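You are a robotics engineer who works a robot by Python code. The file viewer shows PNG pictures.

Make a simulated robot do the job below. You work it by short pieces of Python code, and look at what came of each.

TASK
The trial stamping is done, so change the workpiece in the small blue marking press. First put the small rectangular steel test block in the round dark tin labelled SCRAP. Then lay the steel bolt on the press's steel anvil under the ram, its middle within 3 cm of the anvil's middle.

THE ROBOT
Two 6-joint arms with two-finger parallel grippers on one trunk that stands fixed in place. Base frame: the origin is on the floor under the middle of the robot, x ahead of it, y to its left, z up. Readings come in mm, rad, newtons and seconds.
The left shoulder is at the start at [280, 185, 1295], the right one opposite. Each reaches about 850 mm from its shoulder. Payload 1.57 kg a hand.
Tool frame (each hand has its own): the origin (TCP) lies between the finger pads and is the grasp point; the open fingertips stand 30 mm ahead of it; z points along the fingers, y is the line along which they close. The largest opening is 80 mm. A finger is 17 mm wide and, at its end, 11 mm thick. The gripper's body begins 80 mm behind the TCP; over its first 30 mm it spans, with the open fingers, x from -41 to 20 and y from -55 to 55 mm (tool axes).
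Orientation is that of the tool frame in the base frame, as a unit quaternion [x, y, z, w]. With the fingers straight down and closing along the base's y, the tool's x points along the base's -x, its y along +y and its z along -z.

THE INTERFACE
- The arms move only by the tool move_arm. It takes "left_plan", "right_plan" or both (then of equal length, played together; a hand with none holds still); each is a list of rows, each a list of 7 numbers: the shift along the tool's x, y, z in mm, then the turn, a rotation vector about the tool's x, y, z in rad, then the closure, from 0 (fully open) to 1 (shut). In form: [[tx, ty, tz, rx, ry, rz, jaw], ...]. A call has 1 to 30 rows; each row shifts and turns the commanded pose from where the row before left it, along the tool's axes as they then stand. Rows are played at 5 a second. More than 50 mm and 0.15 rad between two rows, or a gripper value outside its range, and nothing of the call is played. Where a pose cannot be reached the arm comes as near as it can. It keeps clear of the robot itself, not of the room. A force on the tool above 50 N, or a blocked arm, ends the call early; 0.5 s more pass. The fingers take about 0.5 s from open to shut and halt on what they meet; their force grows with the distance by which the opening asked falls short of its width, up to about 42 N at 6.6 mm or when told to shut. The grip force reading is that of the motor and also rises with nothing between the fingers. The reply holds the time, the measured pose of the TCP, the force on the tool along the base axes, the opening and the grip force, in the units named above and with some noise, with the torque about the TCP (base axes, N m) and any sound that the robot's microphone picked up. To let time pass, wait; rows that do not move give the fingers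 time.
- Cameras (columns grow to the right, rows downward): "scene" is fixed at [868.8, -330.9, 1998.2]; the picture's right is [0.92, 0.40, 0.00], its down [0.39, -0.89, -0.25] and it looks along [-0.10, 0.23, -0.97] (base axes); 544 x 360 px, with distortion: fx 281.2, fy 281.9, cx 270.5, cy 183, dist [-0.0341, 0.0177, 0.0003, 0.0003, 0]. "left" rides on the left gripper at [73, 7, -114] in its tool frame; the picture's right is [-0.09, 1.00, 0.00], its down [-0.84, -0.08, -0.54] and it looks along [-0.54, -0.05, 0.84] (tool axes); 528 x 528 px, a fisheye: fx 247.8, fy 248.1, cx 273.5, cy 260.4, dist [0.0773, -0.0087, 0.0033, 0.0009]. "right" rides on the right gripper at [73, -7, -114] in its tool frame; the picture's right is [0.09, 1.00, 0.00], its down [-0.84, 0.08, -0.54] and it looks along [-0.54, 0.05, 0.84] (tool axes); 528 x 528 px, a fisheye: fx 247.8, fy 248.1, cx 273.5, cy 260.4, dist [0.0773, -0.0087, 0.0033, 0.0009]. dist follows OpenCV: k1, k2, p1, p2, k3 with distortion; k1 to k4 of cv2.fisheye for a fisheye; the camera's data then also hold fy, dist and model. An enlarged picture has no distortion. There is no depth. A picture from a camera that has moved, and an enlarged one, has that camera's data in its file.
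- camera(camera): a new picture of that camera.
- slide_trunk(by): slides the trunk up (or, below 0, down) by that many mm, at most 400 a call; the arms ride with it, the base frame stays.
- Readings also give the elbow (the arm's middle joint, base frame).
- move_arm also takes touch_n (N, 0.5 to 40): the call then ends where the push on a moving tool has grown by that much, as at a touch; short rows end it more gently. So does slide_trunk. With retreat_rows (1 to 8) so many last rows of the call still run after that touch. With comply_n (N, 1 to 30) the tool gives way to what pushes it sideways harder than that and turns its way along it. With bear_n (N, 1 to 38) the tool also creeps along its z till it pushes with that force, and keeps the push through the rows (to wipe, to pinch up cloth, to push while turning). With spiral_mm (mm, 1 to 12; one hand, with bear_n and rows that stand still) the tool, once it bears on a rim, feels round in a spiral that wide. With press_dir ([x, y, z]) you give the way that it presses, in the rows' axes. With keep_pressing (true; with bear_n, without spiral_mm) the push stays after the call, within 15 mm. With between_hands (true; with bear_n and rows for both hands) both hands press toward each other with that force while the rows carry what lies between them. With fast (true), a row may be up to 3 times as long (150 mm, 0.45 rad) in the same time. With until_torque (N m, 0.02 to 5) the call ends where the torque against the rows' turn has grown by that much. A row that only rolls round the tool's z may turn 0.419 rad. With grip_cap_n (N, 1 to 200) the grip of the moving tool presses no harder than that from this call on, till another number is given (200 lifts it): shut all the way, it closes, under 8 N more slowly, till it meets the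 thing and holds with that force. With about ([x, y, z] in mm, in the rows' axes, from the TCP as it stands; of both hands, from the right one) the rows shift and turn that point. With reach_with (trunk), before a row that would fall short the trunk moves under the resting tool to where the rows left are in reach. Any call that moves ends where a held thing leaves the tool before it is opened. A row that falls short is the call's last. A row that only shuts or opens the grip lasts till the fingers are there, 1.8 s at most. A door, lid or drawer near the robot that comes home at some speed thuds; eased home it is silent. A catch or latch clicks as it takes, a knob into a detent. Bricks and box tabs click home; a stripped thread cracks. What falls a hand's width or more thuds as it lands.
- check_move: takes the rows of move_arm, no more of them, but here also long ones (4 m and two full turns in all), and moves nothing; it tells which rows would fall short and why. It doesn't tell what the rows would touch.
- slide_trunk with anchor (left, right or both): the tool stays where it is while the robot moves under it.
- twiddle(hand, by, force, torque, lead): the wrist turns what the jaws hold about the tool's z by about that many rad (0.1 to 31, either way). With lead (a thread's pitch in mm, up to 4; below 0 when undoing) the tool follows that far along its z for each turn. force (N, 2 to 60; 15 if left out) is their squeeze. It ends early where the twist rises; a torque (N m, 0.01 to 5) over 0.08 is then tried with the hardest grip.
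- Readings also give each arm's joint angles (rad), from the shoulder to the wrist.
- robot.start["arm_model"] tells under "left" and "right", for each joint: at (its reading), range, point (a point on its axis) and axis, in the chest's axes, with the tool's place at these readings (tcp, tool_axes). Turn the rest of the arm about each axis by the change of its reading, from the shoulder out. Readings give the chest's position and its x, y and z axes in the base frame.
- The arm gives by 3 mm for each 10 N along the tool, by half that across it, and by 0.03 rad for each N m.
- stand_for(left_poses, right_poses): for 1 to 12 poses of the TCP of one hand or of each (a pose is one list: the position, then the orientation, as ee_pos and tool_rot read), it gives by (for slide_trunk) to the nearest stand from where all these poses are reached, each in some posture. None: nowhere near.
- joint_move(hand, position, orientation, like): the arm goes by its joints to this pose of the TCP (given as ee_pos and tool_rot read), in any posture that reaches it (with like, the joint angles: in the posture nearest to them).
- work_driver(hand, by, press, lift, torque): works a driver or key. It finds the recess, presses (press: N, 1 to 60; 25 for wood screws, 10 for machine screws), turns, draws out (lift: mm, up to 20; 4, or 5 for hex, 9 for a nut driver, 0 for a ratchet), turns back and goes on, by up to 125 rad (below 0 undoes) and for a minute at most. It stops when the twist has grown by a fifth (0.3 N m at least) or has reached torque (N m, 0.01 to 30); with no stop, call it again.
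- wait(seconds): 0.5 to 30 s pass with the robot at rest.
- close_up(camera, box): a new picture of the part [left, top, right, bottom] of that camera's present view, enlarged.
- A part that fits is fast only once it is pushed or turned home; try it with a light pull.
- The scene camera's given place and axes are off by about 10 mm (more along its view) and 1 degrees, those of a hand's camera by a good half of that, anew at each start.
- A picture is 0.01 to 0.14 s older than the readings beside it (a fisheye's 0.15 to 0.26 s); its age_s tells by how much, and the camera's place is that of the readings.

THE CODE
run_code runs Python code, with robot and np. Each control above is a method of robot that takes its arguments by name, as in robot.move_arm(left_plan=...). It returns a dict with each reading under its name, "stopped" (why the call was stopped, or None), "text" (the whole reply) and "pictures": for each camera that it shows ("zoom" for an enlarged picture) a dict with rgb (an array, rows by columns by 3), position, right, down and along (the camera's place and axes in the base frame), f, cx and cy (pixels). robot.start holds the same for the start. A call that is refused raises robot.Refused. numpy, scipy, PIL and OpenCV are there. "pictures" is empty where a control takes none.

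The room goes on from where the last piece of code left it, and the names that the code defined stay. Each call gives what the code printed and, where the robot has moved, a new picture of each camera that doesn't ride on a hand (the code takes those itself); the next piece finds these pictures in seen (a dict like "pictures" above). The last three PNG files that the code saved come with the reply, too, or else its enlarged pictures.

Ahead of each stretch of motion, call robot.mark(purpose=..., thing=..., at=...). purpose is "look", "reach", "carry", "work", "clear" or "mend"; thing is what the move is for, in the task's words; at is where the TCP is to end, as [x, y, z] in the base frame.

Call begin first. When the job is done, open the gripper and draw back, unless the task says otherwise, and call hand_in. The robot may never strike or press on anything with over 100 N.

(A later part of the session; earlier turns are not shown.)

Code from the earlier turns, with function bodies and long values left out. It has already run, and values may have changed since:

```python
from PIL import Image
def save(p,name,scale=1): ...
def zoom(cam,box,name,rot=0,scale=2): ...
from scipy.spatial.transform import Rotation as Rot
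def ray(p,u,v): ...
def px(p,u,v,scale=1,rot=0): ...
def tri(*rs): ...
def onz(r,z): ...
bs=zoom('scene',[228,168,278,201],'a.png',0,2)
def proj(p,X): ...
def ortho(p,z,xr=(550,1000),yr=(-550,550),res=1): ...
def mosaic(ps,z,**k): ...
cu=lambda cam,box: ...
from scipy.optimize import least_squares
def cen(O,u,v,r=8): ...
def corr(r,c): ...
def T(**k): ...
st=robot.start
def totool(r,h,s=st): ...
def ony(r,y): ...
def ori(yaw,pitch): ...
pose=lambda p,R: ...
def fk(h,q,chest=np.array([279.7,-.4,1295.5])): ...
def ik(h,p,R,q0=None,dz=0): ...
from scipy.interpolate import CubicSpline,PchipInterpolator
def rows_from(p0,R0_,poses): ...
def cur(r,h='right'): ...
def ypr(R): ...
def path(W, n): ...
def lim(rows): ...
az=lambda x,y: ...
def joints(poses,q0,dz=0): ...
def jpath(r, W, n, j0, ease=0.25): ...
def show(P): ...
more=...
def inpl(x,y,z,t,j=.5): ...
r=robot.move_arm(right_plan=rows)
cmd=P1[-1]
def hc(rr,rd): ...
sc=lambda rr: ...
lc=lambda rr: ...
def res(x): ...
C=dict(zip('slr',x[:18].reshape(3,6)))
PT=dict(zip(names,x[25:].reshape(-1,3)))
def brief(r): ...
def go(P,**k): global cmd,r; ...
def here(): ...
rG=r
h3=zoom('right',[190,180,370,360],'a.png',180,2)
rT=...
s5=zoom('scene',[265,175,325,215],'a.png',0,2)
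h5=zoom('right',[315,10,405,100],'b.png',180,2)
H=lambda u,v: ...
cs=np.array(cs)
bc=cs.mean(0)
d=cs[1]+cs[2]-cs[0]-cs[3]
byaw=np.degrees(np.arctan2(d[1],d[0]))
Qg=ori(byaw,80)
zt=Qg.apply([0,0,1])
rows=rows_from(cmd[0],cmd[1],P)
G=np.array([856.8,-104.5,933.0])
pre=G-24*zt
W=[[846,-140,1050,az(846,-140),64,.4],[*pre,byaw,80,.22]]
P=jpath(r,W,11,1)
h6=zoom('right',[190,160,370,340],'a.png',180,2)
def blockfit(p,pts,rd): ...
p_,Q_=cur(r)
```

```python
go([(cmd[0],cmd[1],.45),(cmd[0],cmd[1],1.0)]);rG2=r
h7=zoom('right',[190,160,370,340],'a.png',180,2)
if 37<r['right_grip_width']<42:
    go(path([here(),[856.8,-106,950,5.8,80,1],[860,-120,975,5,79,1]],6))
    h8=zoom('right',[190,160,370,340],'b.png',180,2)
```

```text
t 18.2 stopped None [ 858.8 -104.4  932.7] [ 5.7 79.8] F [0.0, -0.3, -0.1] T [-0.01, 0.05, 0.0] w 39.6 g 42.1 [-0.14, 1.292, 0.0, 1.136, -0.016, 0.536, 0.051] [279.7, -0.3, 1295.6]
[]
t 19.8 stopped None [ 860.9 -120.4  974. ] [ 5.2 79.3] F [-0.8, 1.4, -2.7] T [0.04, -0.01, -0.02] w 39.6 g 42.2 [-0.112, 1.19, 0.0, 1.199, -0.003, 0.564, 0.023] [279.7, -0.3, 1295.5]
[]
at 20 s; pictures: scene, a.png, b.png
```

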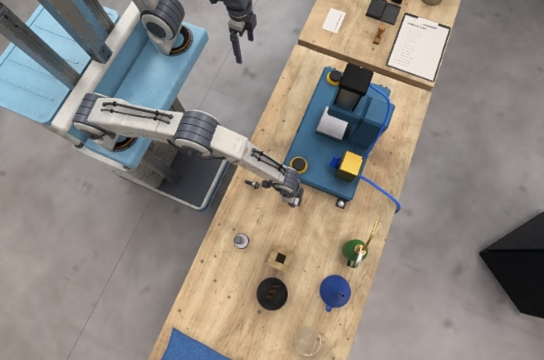

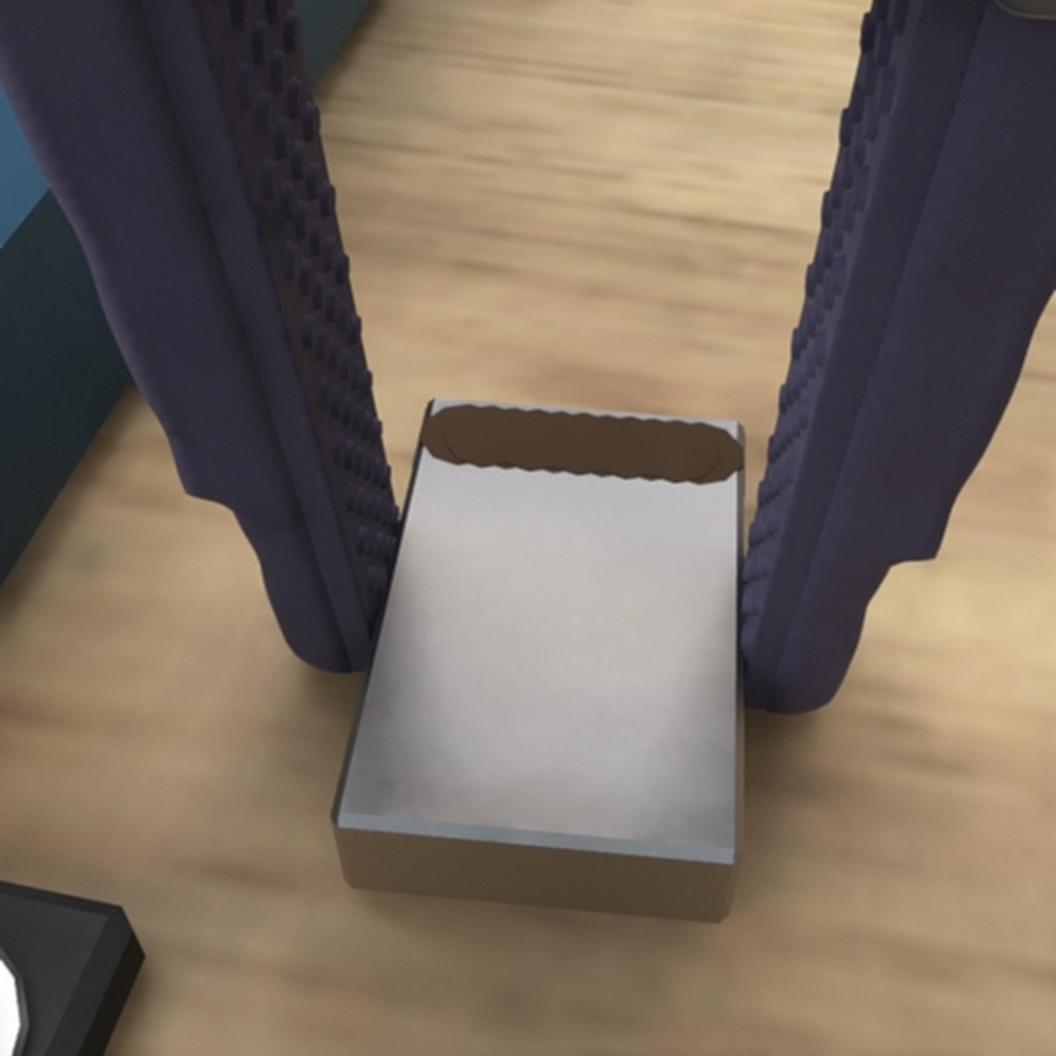

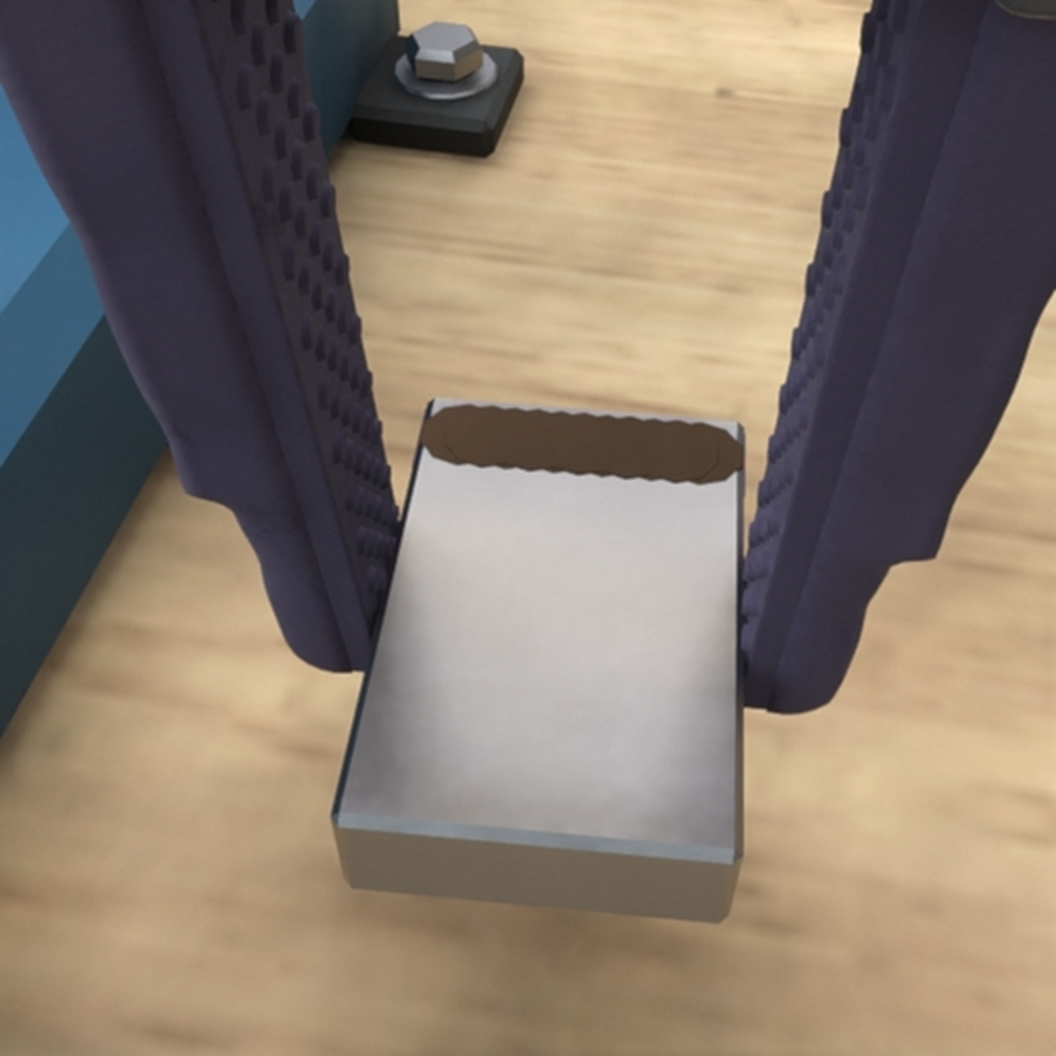

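```python
W=[[880,-230,1015,az(880,-230),74,1],[895,-350,1028,az(895,-350),69,1],[911,-457,1022,az(911,-457),65,1]]
P=jpath(r,W,15,1);rows=rows_from(cmd[0],cmd[1],P);t=robot.check_move(right_plan=rows_from(cmd[0],cmd[1],P+[inpl(914,-458.5,942,65,1)]))['text'];print(lim(rows),t)
if t.startswith('every'):
    robot.mark(purpose='carry',thing='steel test block',at=[914,-458.5,948])
    go(P);rT=r
    R2=robot.camera(camera='right')['pictures']['right'];Image.fromarray(R2['rgb']).resize((1056,1056),Image.LANCZOS).rotate(180).save('a.png')
    h4=zoom('right',[170,110,370,310],'b.png',180,2)
    s4=zoom('scene',[215,255,315,330],'c.png',0,2)
```

```text
(np.float64(29.9), np.float64(0.051)) every row is in reach
t 23.3 stopped None [ 910.2 -458.1 1019. ] [-23.3  65. ] F [0.5, 0.6, -2.9] T [0.02, 0.03, 0.0] w 39.6 g 41.8 [0.407, 1.3, 0.0, 0.831, -0.002, 0.572, 0.002] [279.8, -0.4, 1295.5]
[]
at 23 s; pictures: scene, a.png, b.png, c.png
```

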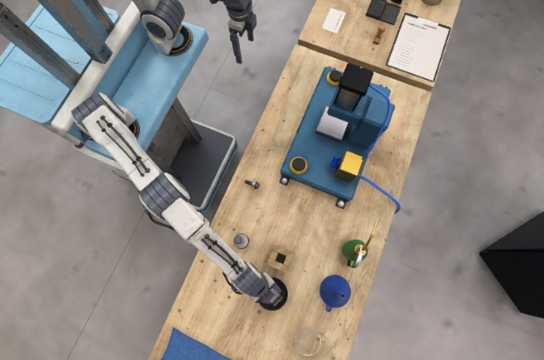

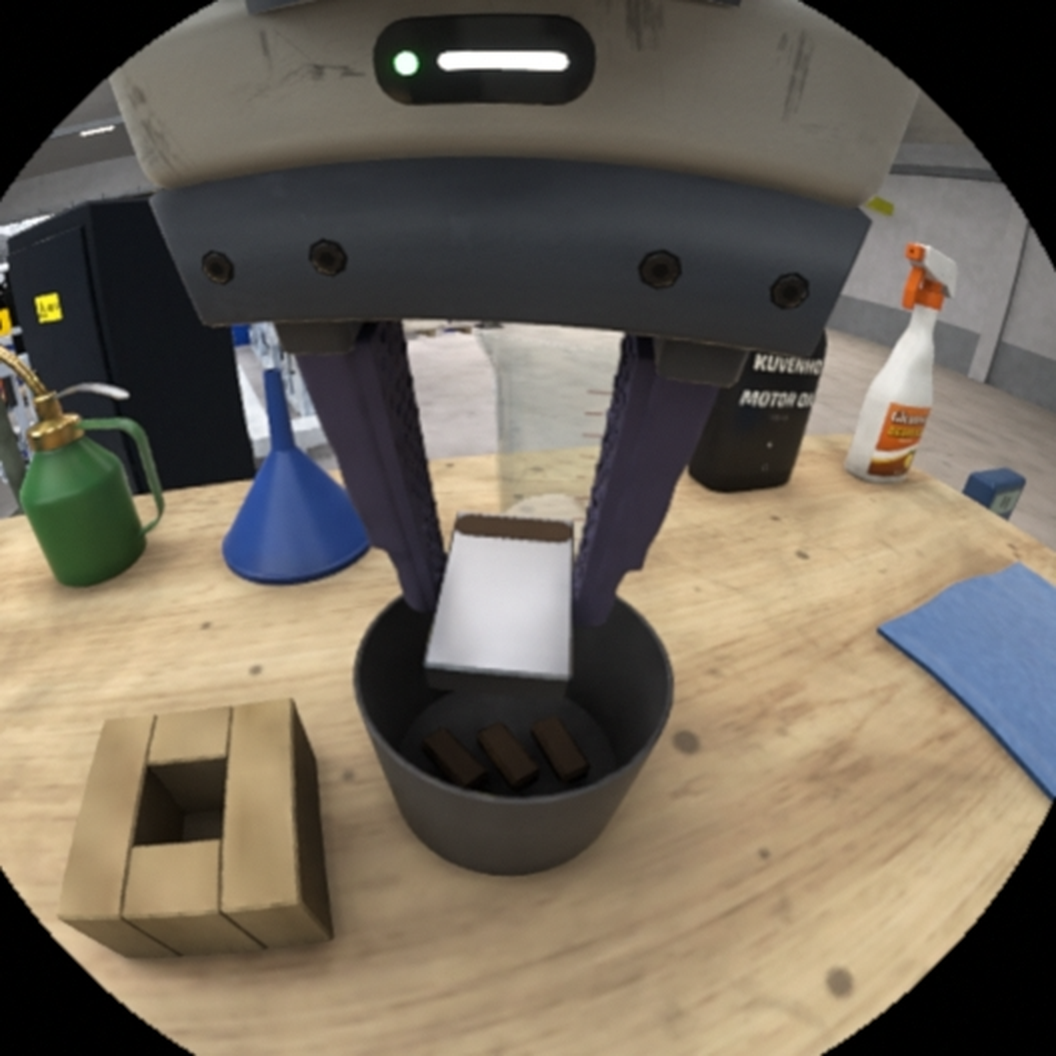

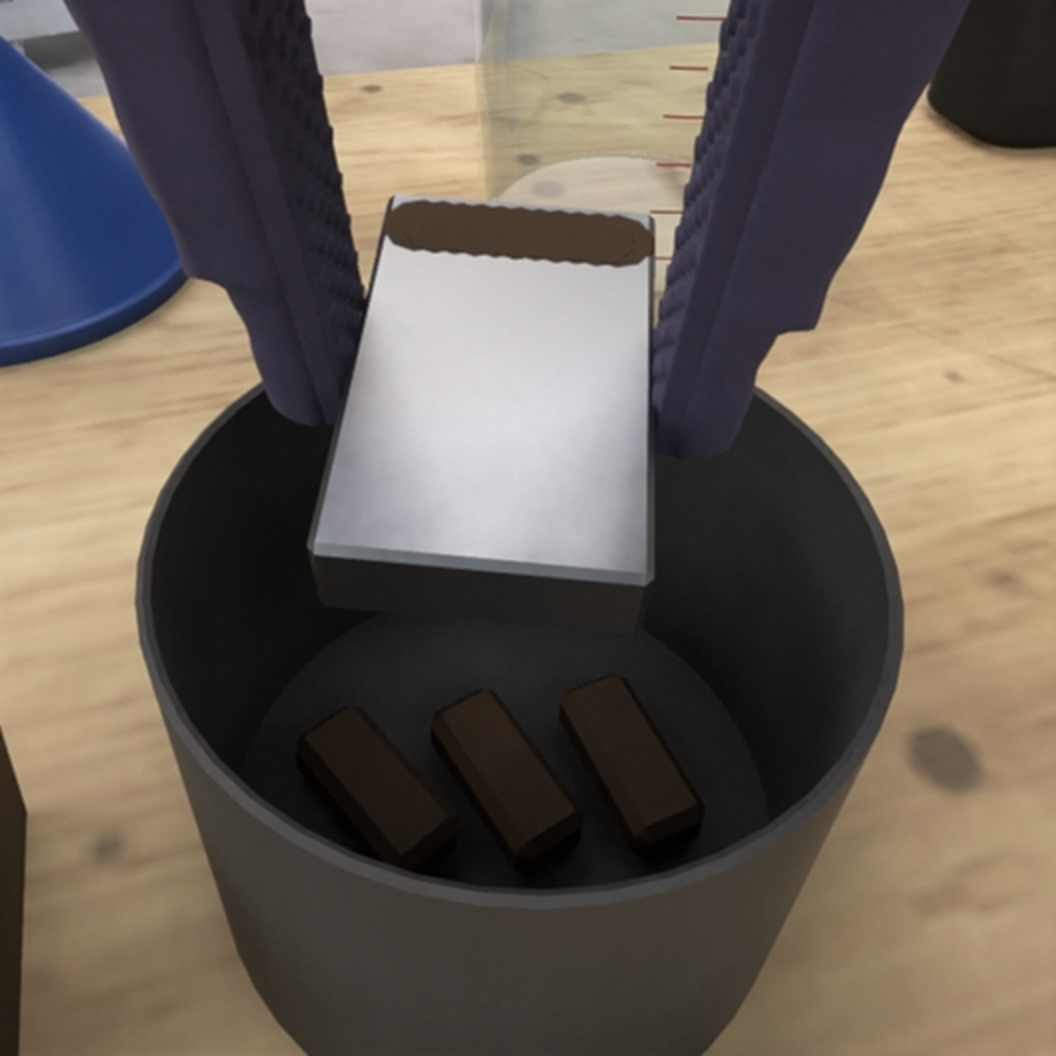

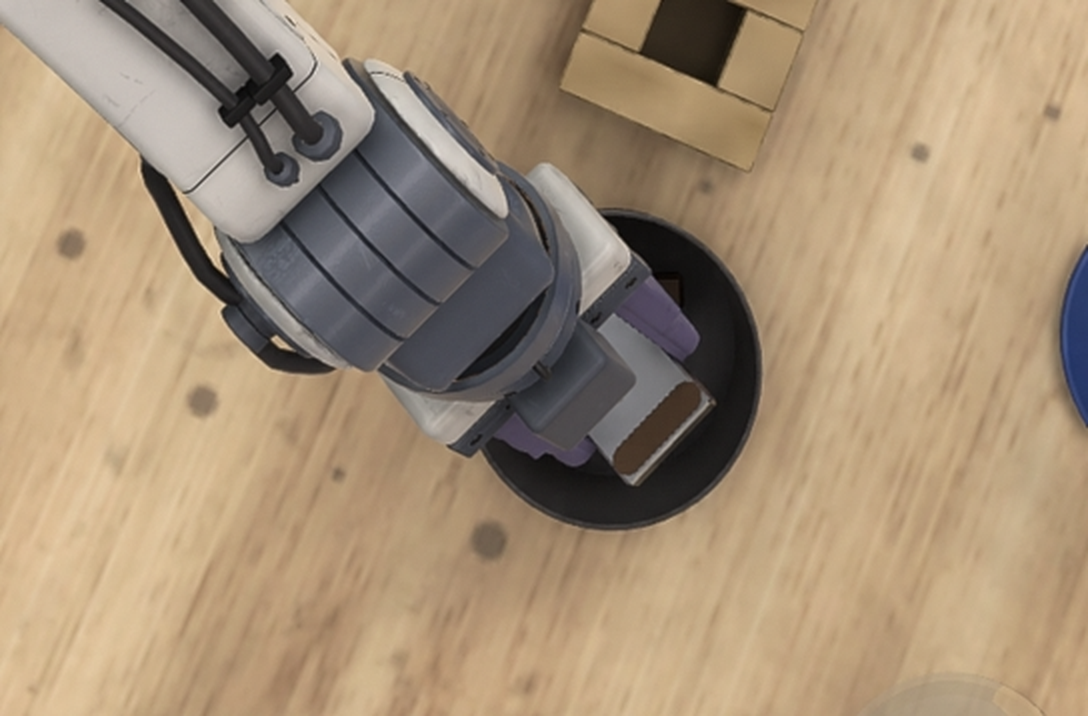

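```python
pts=np.array([onz(hc(px(h4,u,v,2,180),rT),970)[:2] for u,v in ((255,385),(165,485),(136,595),(200,765),(365,879),(540,907),(720,877),(862,742),(903,610),(855,475),(765,391))])
s=least_squares(lambda v:np.linalg.norm(pts-v[:2],axis=1)-v[2],[918,-460,55]);print(s.x,s.fun);tc=s.x[:2]
if np.linalg.norm(tc-[918,-460])<5:
    go(path([here(),[tc[0]-1,tc[1]+.5,975,az(*tc),65,1],[tc[0],tc[1]+.3,940,az(*tc),65,1]],10),touch_n=3)
    h9=zoom('right',[160,140,380,360],'a.png',180,2)
    s9=zoom('scene',[230,265,310,325],'b.png',0,2)
```

```text
[ 920.6 -463.3   56. ] [-0.  -0.3 -0.2  0.2  0.3 -0.   0.5 -1.1 -0.1  0.4  0.2]
t 27.1 stopped stopped in row 9 (right hand): the force on the tool changed by as much as was asked; the commanded pose now lies on the row's line, as far along as the tool got [ 920.8 -460.8  952.2] [-23.3  65. ] F [0.3, 0.0, -1.2] T [0.02, 0.03, 0.0] w 39.6 g 42.2 [0.408, 1.562, 0.0, 0.501, -0.002, 0.642, 0.0] [279.8, -0.4, 1295.4]
["stopped in row 9 (right hand): the force on the tool changed by as much as was asked; the commanded pose now lies on the row's line, as far along as the tool got"]
at 27 s; pictures: scene, a.png, b.png
```

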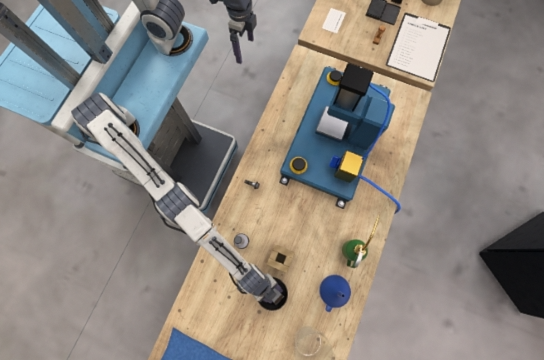

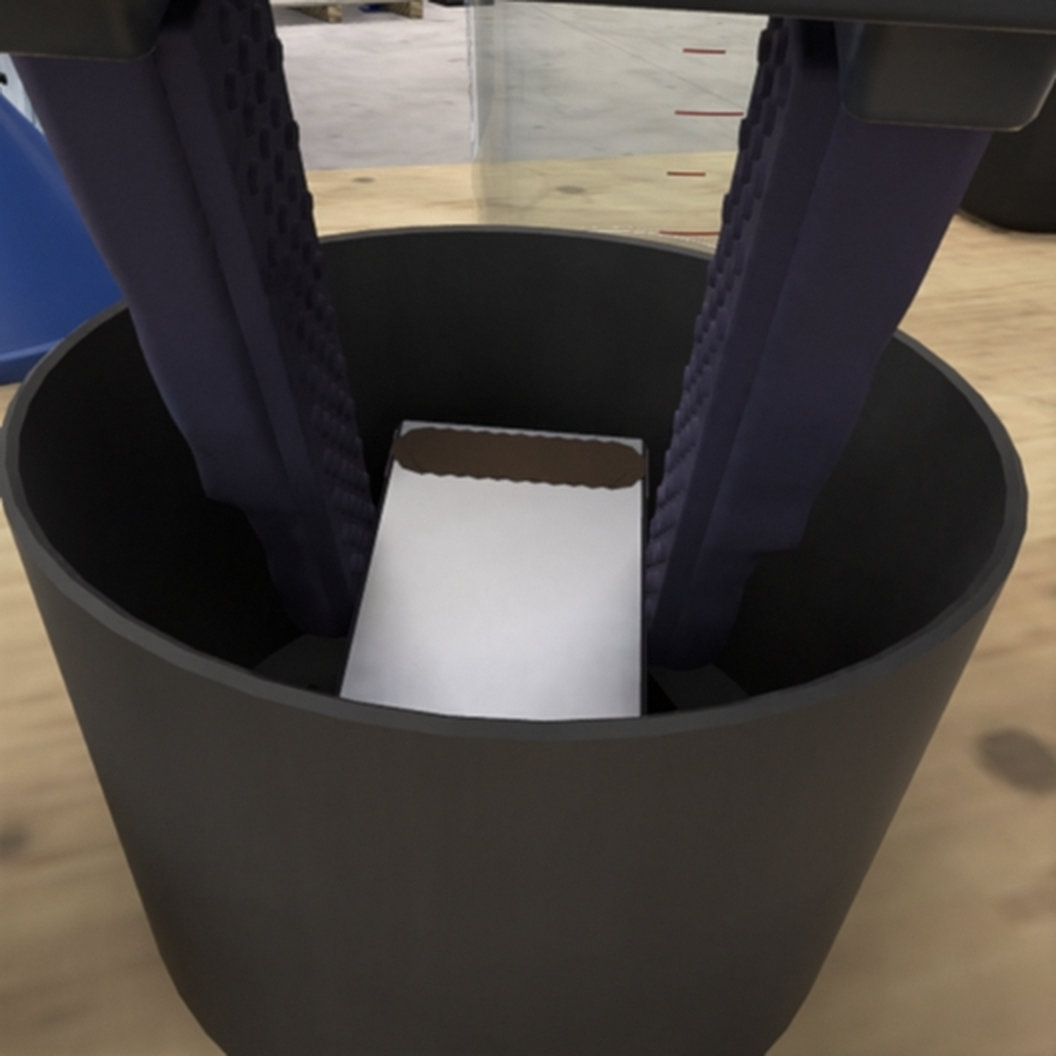

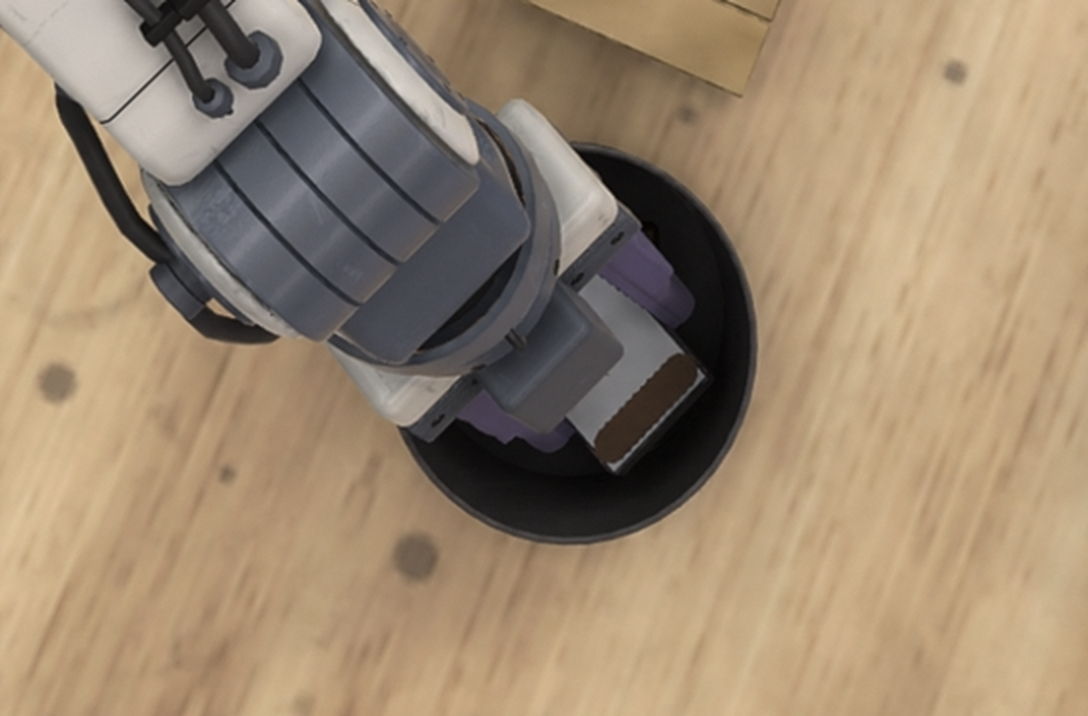

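```python
def boxpts(xr,yr,zr,n=9):
    g=np.stack(np.meshgrid(np.linspace(*xr,n),np.linspace(*yr,n),np.linspace(*zr,3*n)),-1).reshape(-1,3);return g
an=np.linspace(0,2*np.pi,48)
ring=np.array([[42*np.cos(a_),42*np.sin(a_),z] for a_ in an for z in np.arange(-180,-117,3)])
TP=np.vstack([boxpts((-42,0),(-19,19),(-122,-80)),boxpts((-20,20),(-48,48),(-122,-68)),ring])
def clear(p,Q):
    X=Q.apply(TP)+p;lo=np.array([856,171,1099]);hi=np.array([980,272,1300])
    return np.linalg.norm(np.maximum(0,np.maximum(lo-X,X-hi)),axis=1).min()
def boltgrasp(th):
    t=np.radians(th);return np.array([700.5-(32*np.cos(t)+7.5*np.sin(t)),-118.2,900.7+32*np.sin(t)+7.5*np.cos(t)])
AC=np.mean([PT[k] for k in ('aFL','aFR','aBR','aBL')],0);print(AC)
for th in (45,48,52):
    Gb=boltgrasp(th);off=686.5-Gb[0];print(th,Gb,ik('right',Gb,ori(0,th),[-.3,1.3,0,2.2,.2,-1.2,0])[0].round(2).tolist())
    for yw in (0,10,20):
        Pp=np.array([AC[0]-7-off*np.cos(np.radians(yw)),AC[1]-off*np.sin(np.radians(yw)),Gb[2]+79.2])
        print('  ',yw,Pp,round(clear(Pp,ori(yw,th)),1),round(clear(Pp+[-5,0,8],ori(yw,th)),1),ik('right',Pp,ori(yw,th),[-.6,1.3,0,1.1,.9,-.4,-.6])[0].round(2).tolist())
```

```text
[896.  221.8 979.4]
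45 [ 672.6 -118.2  928.6] [-0.28, 1.23, 0.0, 2.3, 0.21, -1.17, 0.12]
   0 [ 875.1  221.8 1007.8] 9.2 12.8 [-0.75, 1.48, 0.0, 0.65, 2.17, -0.62, -1.68]
   10 [ 875.3  219.4 1007.8] 6.2 8.9 [-0.71, 1.38, 0.0, 0.87, 2.01, -0.41, -1.65]
   20 [ 875.9  217.1 1007.8] 2.5 3.8 [-0.66, 1.33, 0.0, 0.98, 1.86, -0.23, -1.64]
48 [ 673.5 -118.2  929.5] [-0.27, 1.2, 0.0, 2.29, 0.2, -1.07, 0.1]
   0 [ 876.   221.8 1008.7] 3.6 7.3 [-0.74, 1.5, 0.0, 0.56, 2.32, -0.66, -1.84]
   10 [ 876.2  219.6 1008.7] 0.7 3.5 [-0.7, 1.4, 0.0, 0.8, 2.24, -0.44, -1.88]
   20 [ 876.8  217.4 1008.7] 0.0 0.0 [-0.66, 1.35, 0.0, 0.92, 2.26, -0.26, -2.04]
52 [ 674.9 -118.2  930.5] [-0.26, 1.15, 0.0, 2.28, 0.19, -0.95, 0.09]
   0 [ 877.4  221.8 1009.7] 0.0 0.0 [-0.73, 1.59, 0.0, 0.33, 2.53, -0.79, -2.07]
   10 [ 877.6  219.8 1009.7] 0.0 0.0 [-0.69, 1.43, 0.0, 0.68, 2.49, -0.53, -2.14]
   20 [ 878.1  217.8 1009.7] 0.0 0.0 [-0.65, 1.37, 0.0, 0.81, 2.61, -0.37, -2.4]
at 27 s; pictures: none, as the robot has not moved
```

```python
h_=here();h_[5]=.37
P=[(cmd[0],cmd[1],.5),(cmd[0],cmd[1],.37)]+path([h_,[916,-459,1010,h_[3],65,.37],[885,-446,1065,h_[3],66,.1],[835,-424.5,1100,h_[3],68,0]],10)
rows=rows_from(cmd[0],cmd[1],P);t=robot.check_move(right_plan=rows)['text'];print(lim(rows),t)
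if t.startswith('every'):
    robot.mark(purpose='clear',thing='steel test block',at=[835,-424.5,1100])
    go(P)
    s10=zoom('scene',[230,265,310,325],'a.png',0,2)
    bs2=zoom('scene',[228,168,278,201],'b.png',0,2)
```

```text
(np.float64(24.2), np.float64(0.013)) every row is in reach
t 30.2 stopped None [ 836.2 -427.  1100. ] [-23.3  68. ] F [0.7, 0.8, -0.1] T [-0.01, -0.01, -0.01] w 78.7 g 0.0 [0.412, 0.894, 0.0, 1.395, 0.002, 0.468, -0.009] [279.7, -0.3, 1295.6]
[]
at 30 s; pictures: scene, a.png, b.png
```

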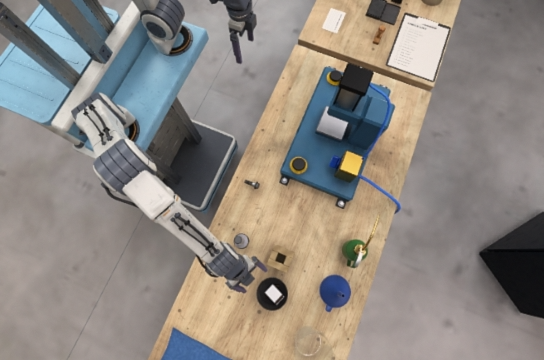

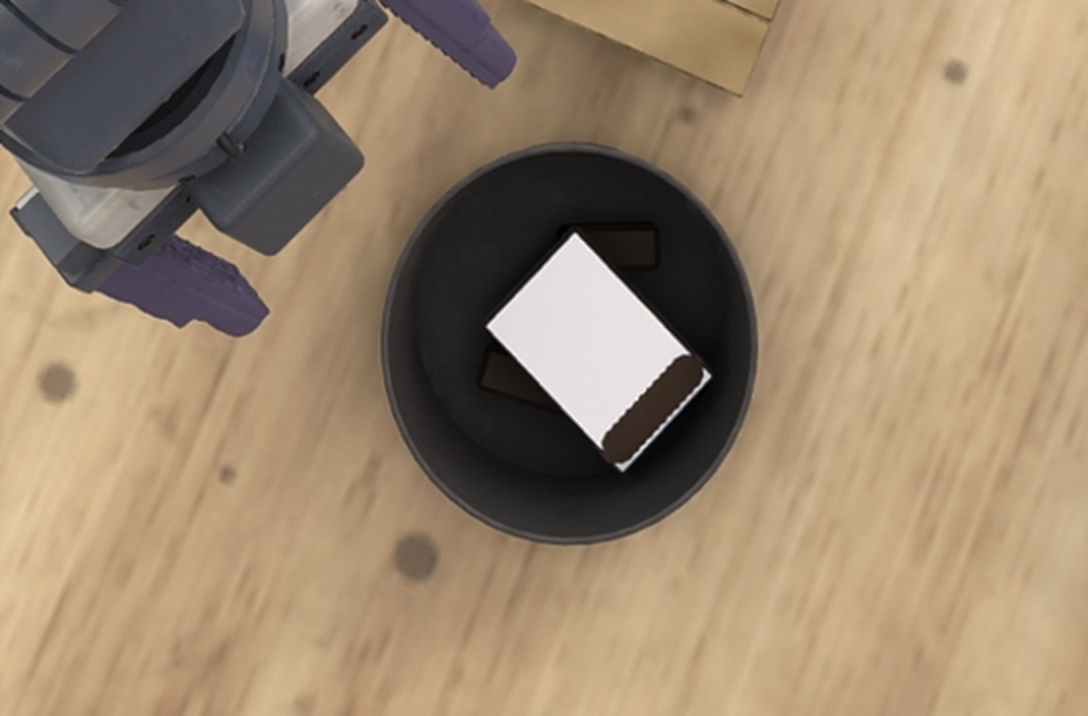

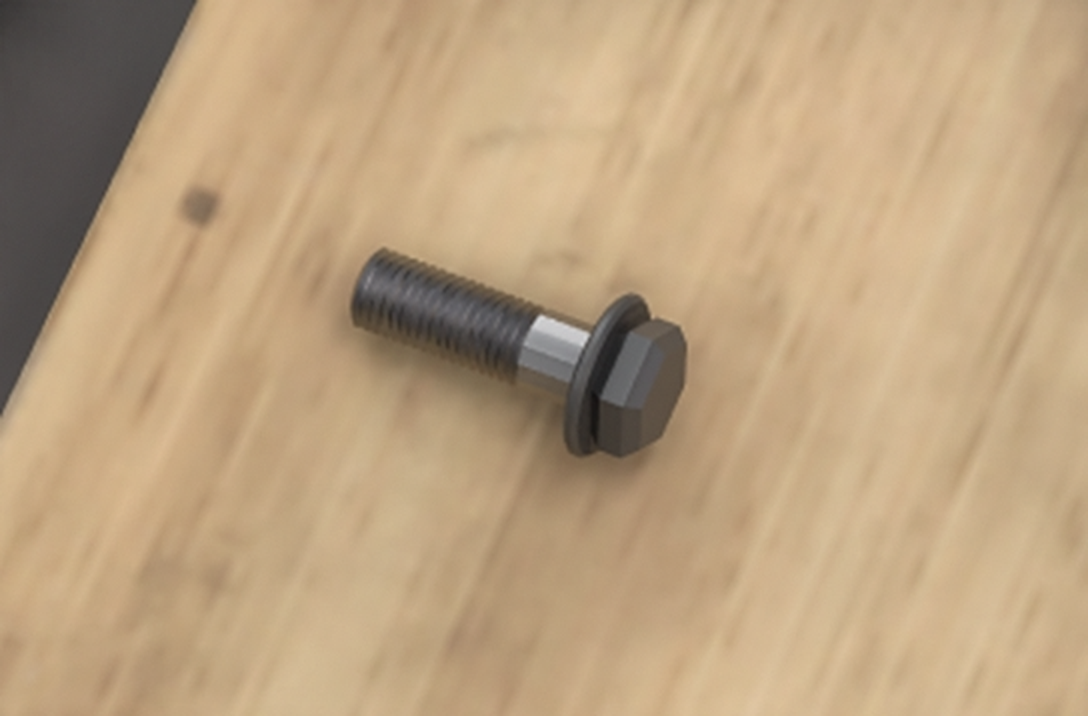

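```python
HN='left'
azl=lambda x,y:np.degrees(np.arctan2(y-184.6,x-279.6))
def jpath(r,W,n,j0,ease=.25):
    ch=np.array(r['chest position']);dz=ch[2]-1295.5;ch=np.array([279.7,-.4,ch[2]])
    p,Q=cmd[0],cmd[1];q=np.array(r[HN+'_joint angles']);pm,Qm,_=fk(HN,q,ch);dp=p-pm;dr=(Q*Qm.inv()).as_rotvec()
    qs=[np.r_[q,j0]];d=[];pl,Ql=p,Q
    for w in W:
        Qw=ori(w[3],w[4]);q,e=ik(HN,np.array(w[:3],float),Qw,q,dz);assert e<.5,(w,e);print(q.round(2).tolist())
        qs.append(np.r_[q,w[5]]);d.append(max(np.linalg.norm(np.array(w[:3])-pl),300*(Qw*Ql.inv()).magnitude()));pl,Ql=np.array(w[:3]),Qw
    s=np.r_[0,np.cumsum(d)];f=PchipInterpolator(s,np.array(qs))
    t=(np.arange(n)+.5)/n;v=np.minimum(1,np.minimum(t,1-t)/ease+.1);u=np.cumsum(v)/v.sum();out=[]
    for ui,w in zip(u,f(u*s[-1])):
        P,Qq,_=fk(HN,w[:7],ch);k=max(0,1-ui*s[-1]/s[1]);out.append((P+k*dp,Rot.from_rotvec(k*dr)*Qq,float(np.clip(w[7],0,1))))
    return out
def brief(r):
    p,Q=cur(r,HN);print('t',r['t'],'stopped',r['stopped'],p,np.array(ypr(Q)),'F',r[HN+'_force'],'T',r[HN+'_torque'],'w',r[HN+'_grip_width'],'g',r[HN+'_gripper_force'],r[HN+'_joint angles'],r['chest position'])
    print([l for l in r['text'].split('\n') if not l.startswith(('t:','left','right','trunk','chest'))])
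def go(P,**k):
    global r,cmd
    rows=rows_from(cmd[0],cmd[1],P);r=robot.move_arm(**{HN+'_plan':rows},**k);brief(r)
    cmd=P[-1] if r['stopped'] is None else (*cur(r,HN),P[-1][2])
cmd=(*cur(r,'left'),0.)
TH=43;Gb=boltgrasp(TH);print(Gb)
preb=Gb+[-18,0,30]
W=[[600,70,1150,azl(600,70),62,.25],[*preb,0,TH,.5]]
P=jpath(r,W,16,0);rows=rows_from(cmd[0],cmd[1],P);print(lim(rows));show(P)
Qb=ori(0,TH)
more=[(Gb,Qb,.5),(Gb+[0,0,40],Qb,1),([690,50,1010],Qb,1),([780,215,1030],Qb,1),([877,222,1008],Qb,1)]
print(robot.check_move(left_plan=rows_from(cmd[0],cmd[1],P+more))['text'])
```

```text
[ 672.  -118.2  928. ]
Traceback (most recent call last):
  File "code32", line 27, in <module>
    P=jpath(r,W,16,0);rows=rows_from(cmd[0],cmd[1],P);print(lim(rows));show(P)
  File "code32", line 9, in jpath
    Qw=ori(w[3],w[4]);q,e=ik(HN,np.array(w[:3],float),Qw,q,dz);assert e<.5,(w,e);print(q.round(2).tolist())
                                                                      ^^^^
AssertionError: ([600, 70, 1150, np.float64(-19.68100744090902), 62, 0.25], np.float64(4.152673421392687))
at 30 s; pictures: none, as the robot has not moved
```

```python
W=[[625,70,1140,azl(625,70),68,.25],[*preb,0,TH,.5]]
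P=jpath(r,W,16,0);rows=rows_from(cmd[0],cmd[1],P);print(lim(rows));show(P)
Qb=ori(0,TH)
more=[(Gb,Qb,.5),(Gb+[0,0,40],Qb,1),([710,50,1030],Qb,1),([790,215,1035],Qb,1),([877,222,1008],Qb,1)]
print(robot.check_move(left_plan=rows_from(cmd[0],cmd[1],P+more))['text'])
P_=jpath(r,W[1:],16,0);print(lim(rows_from(cmd[0],cmd[1],P_)));show(P_)
print(robot.check_move(left_plan=rows_from(cmd[0],cmd[1],P_+more))['text'])
```

```text
[-0.32, 0.29, 0.0, 2.43, 0.0, 0.04, -0.0]
[-0.96, 1.14, 0.0, 1.93, 1.02, -0.78, -0.08]
(np.float64(41.0), np.float64(0.113))
[ 545.2  206.6 1253.3] [-0.5 89.1] 0.1 0.01
[ 553.8  198.2 1240.2] [-1.7 87.1] 0.2 0.03
[ 567.1  184.  1222.1] [-3.6 84. ] 0.4 0.07
[ 585.   162.1 1200.6] [-6.4 79.8] 0.4 0.11
[ 601.8  136.2 1181. ] [-9.6 75.6] 0.3 0.16
[ 615.5  107.  1162.3] [-13.4  71.7] 0.1 0.2
[ 624.2   75.4 1143.3] [-17.6  68.5] 0.0 0.24
[ 629.7   41.6 1123.6] [-21.3  65.5] -0.4 0.28
[ 637.4    6.2 1104.3] [-22.4  62.2] -1.3 0.32
[ 646.7  -28.1 1084.1] [-21.3  58.6] -2.2 0.36
[ 656.3  -59.  1061.5] [-18.4  55. ] -2.8 0.39
[ 663.5  -84.8 1035.6] [-13.9  51.4] -2.8 0.43
[ 665.5 -103.7 1006.7] [-8.7 47.9] -2.1 0.46
[ 662.1 -113.1  982.9] [-4.3 45.4] -1.2 0.48
[ 657.2 -117.   966.2] [-1.4 43.8] -0.4 0.49
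[ 654.  -118.2  958. ] [ 0. 43.] -0.0 0.5
every row is in reach
[-0.96, 1.14, 0.0, 1.93, 1.02, -0.78, -0.08]
(np.float64(51.1), np.float64(0.086))
[ 550.3  203.  1255.8] [-0.4 89.1] -0.7 0.01
[ 568.6  186.8 1247.1] [-1.3 87.1] -2.2 0.03
[ 594.3  160.9 1233.5] [-2.4 84.3] -4.4 0.06
[ 624.8  124.7 1214.3] [-3.4 80.6] -6.9 0.09
[ 650.8   87.  1193.4] [-4.  77.1] -9.0 0.13
[ 671.5   49.9 1170.9] [-4.2 73.7] -10.5 0.17
[ 686.7   14.6 1146.8] [-4.  70.5] -11.5 0.21
[ 696.6  -18.  1121.2] [-3.6 67.3] -11.9 0.25
[ 701.3  -46.9 1094.4] [-3.  64.2] -11.6 0.29
[ 701.1  -71.5 1067. ] [-2.3 61. ] -10.7 0.33
[ 696.3  -91.1 1039.5] [-1.7 57.6] -9.2 0.37
[ 687.6 -105.5 1012.9] [-1.  53.9] -7.1 0.41
[ 675.8 -114.3  988.7] [-0.5 49.8] -4.5 0.44
[ 665.3 -117.5  972.2] [-0.2 46.5] -2.3 0.47
[ 657.7 -118.2  962.4] [-0.1 44.2] -0.8 0.49
[ 654.  -118.2  958. ] [-0. 43.] -0.0 0.5
every row is in reach
at 30 s; pictures: scene
```

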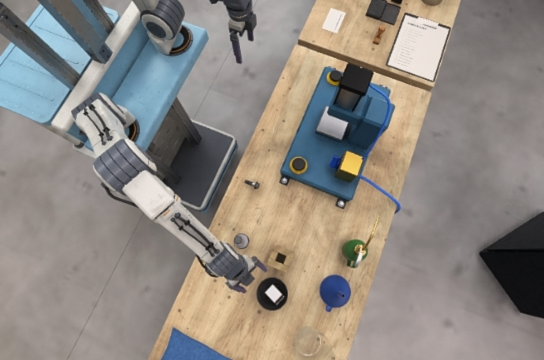

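```python
robot.mark(purpose='reach',thing='steel bolt',at=list(map(float,Gb)))
go(P+[P[-1]]);rL=r
k1=zoom('left',[180,140,370,330],'a.png',180,2)
sk1=zoom('scene',[205,155,285,208],'b.png',0,2)
R3=robot.camera(camera='right')['pictures']['right'];Image.fromarray(R3['rgb']).resize((1056,1056),Image.LANCZOS).rotate(180).save('c.png')
```

```text
t 34.0 stopped None [ 651.  -118.8  959.4] [-0.  43.1] F [-0.3, 0.0, 0.0] T [-0.01, 0.01, 0.01] w 39.1 g 0.1 [-0.972, 1.138, 0.0, 1.941, 1.023, -0.785, -0.072] [279.7, -0.4, 1295.6]
[]
at 34 s; pictures: scene, a.png, b.png, c.png
```

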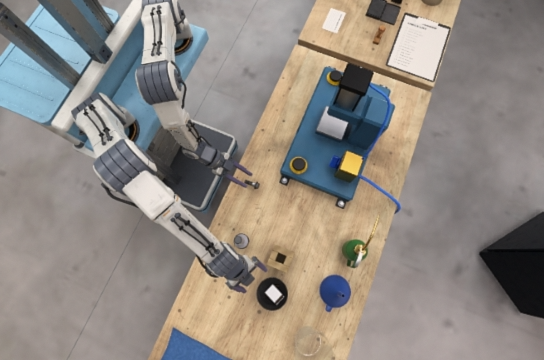

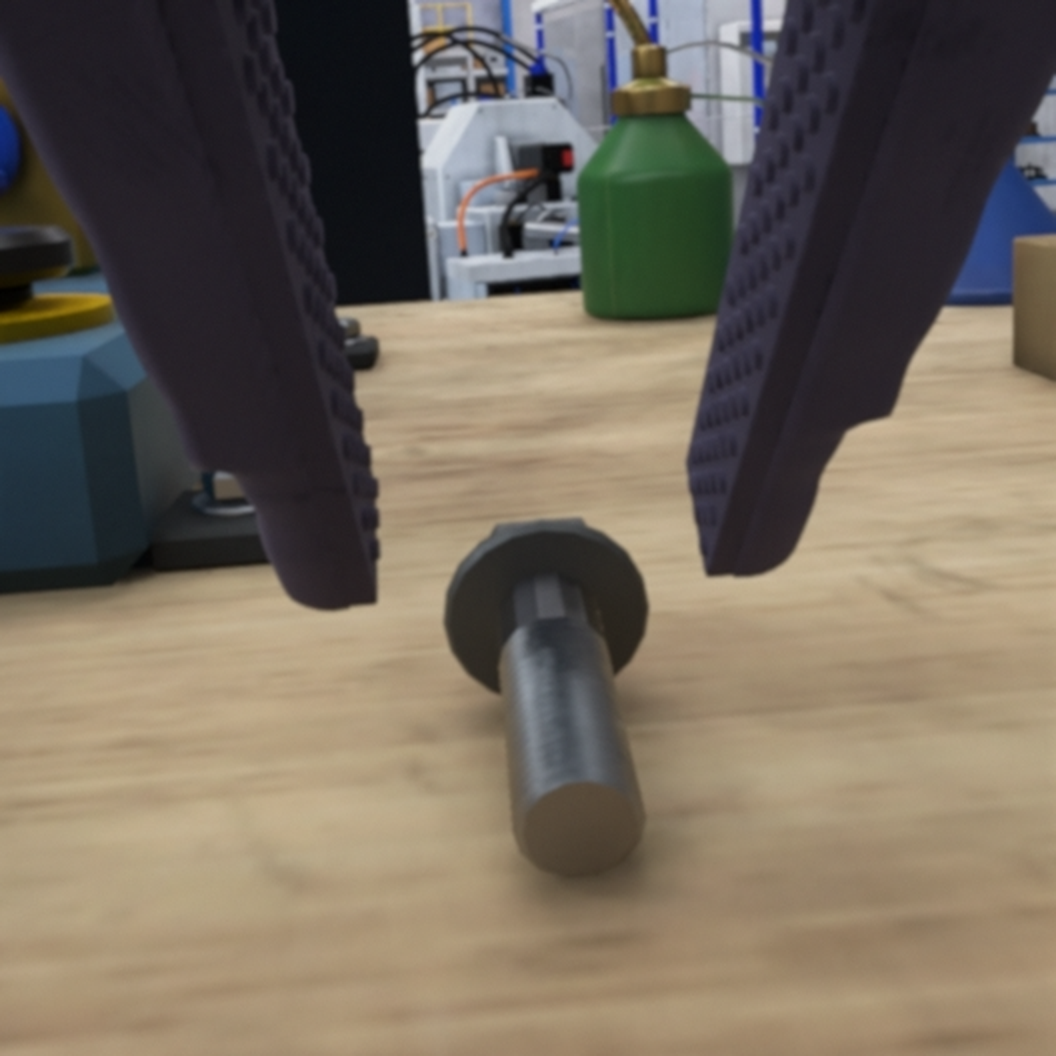

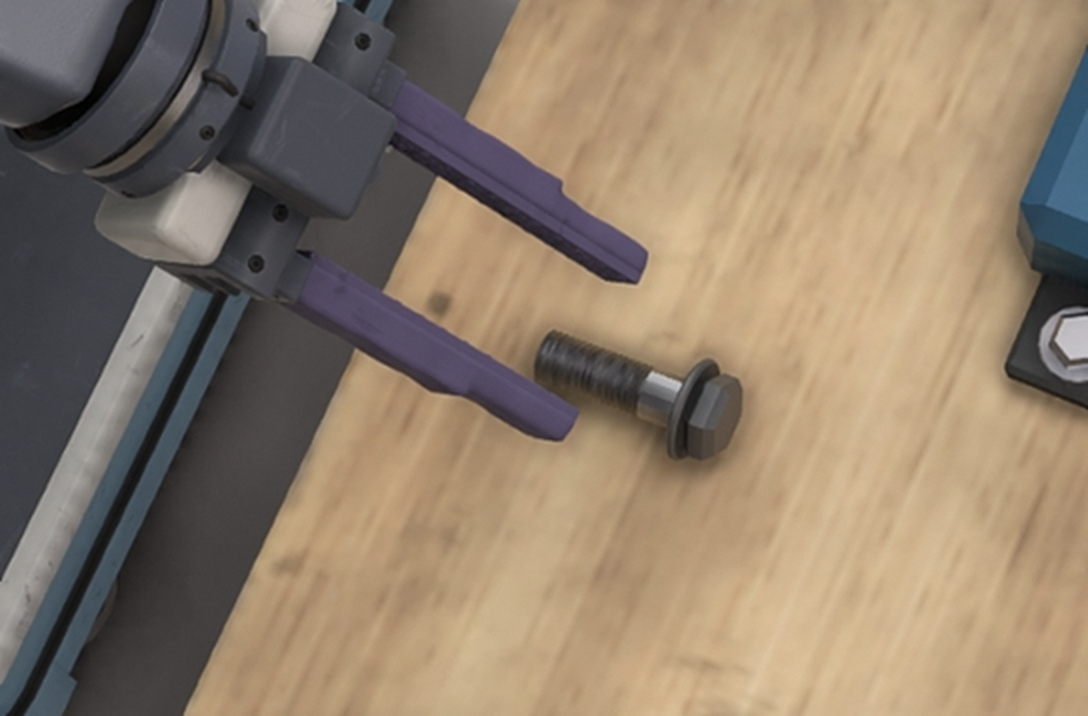

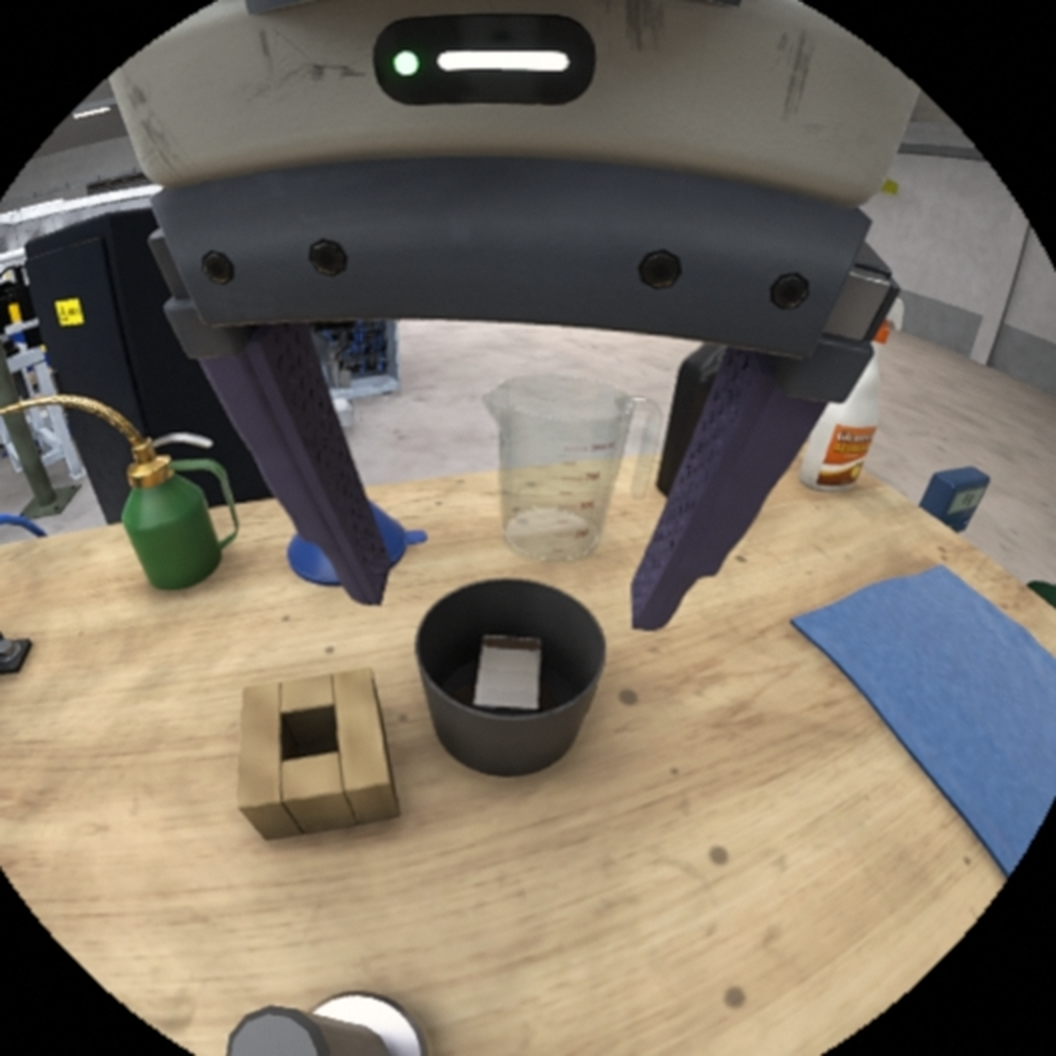

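```python
QL0=cur(st,'left')[1];CTL=np.r_[QL0.inv().apply(C['l'][:3]),QL0.inv().apply(C['l'][3:])]
def hl(rr,rd):
    Q=cur(rd,'left')[1];return corr(rr,np.r_[Q.apply(CTL[:3]),Q.apply(CTL[3:])])
K=lambda u,v:hl(px(k1,u,v,2,180),rL)
pL,QL=cur(rL,'left')
print('tip',*tri(K(584,828),sc(px(bs,372,286,2))),'flange',*tri(K(546,616),sc(px(bs,600,372,2))))
X,e=tri(K(376,602),sc(px(sk1,612,281,2)));print('finger low',X,QL.inv().apply(X-pL),e)
X,e=tri(K(378,492),sc(px(sk1,638,284,2)));print('finger up',X,QL.inv().apply(X-pL),e)
for uv in ((376,602),(706,575),(687,466)):print(onz(totool(K(*uv),'left',rL),32))
print(k1['position'],pL+QL.apply([73,7,-114]))
```

```text
tip [ 656.5 -118.4  905.6] [0.6 0.6] flange [ 703.4 -118.2  914. ] [0. 0.]
finger low [670.2 -95.3 930.7] [ 7.8 23.5 33.6] [0.1 0.1]
finger up [679.6 -95.9 942.3] [-7.1 23.  32.5] [0.1 0.1]
[ 8.5 23.3 32. ]
[  8.4 -18.1  32. ]
[ -7.2 -18.1  32. ]
[ 516.8 -110.6  982.5] [ 517.9 -111.6  984. ]
at 34 s; pictures: none, as the robot has not moved
```

```python
h_=np.array(here())
go(path([h_,h_+[14,-2,-18,0,0,.05],h_+[21.5,-2,-32,0,0,.1]],6),touch_n=3)
k2=zoom('left',[200,170,350,320],'a.png',180,2)
sk2=zoom('scene',[222,165,278,202],'b.png',0,2)
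```

```text
t 36.3 stopped None [ 674.4 -119.6  926.6] [ 0.1 43.1] F [-0.2, 0.0, 0.9] T [0.0, 0.03, -0.01] w 32.9 g 0.1 [-0.923, 1.239, 0.0, 1.82, 0.988, -0.77, -0.093] [279.7, -0.4, 1295.5]
[]
at 36 s; pictures: scene, a.png, b.png
```

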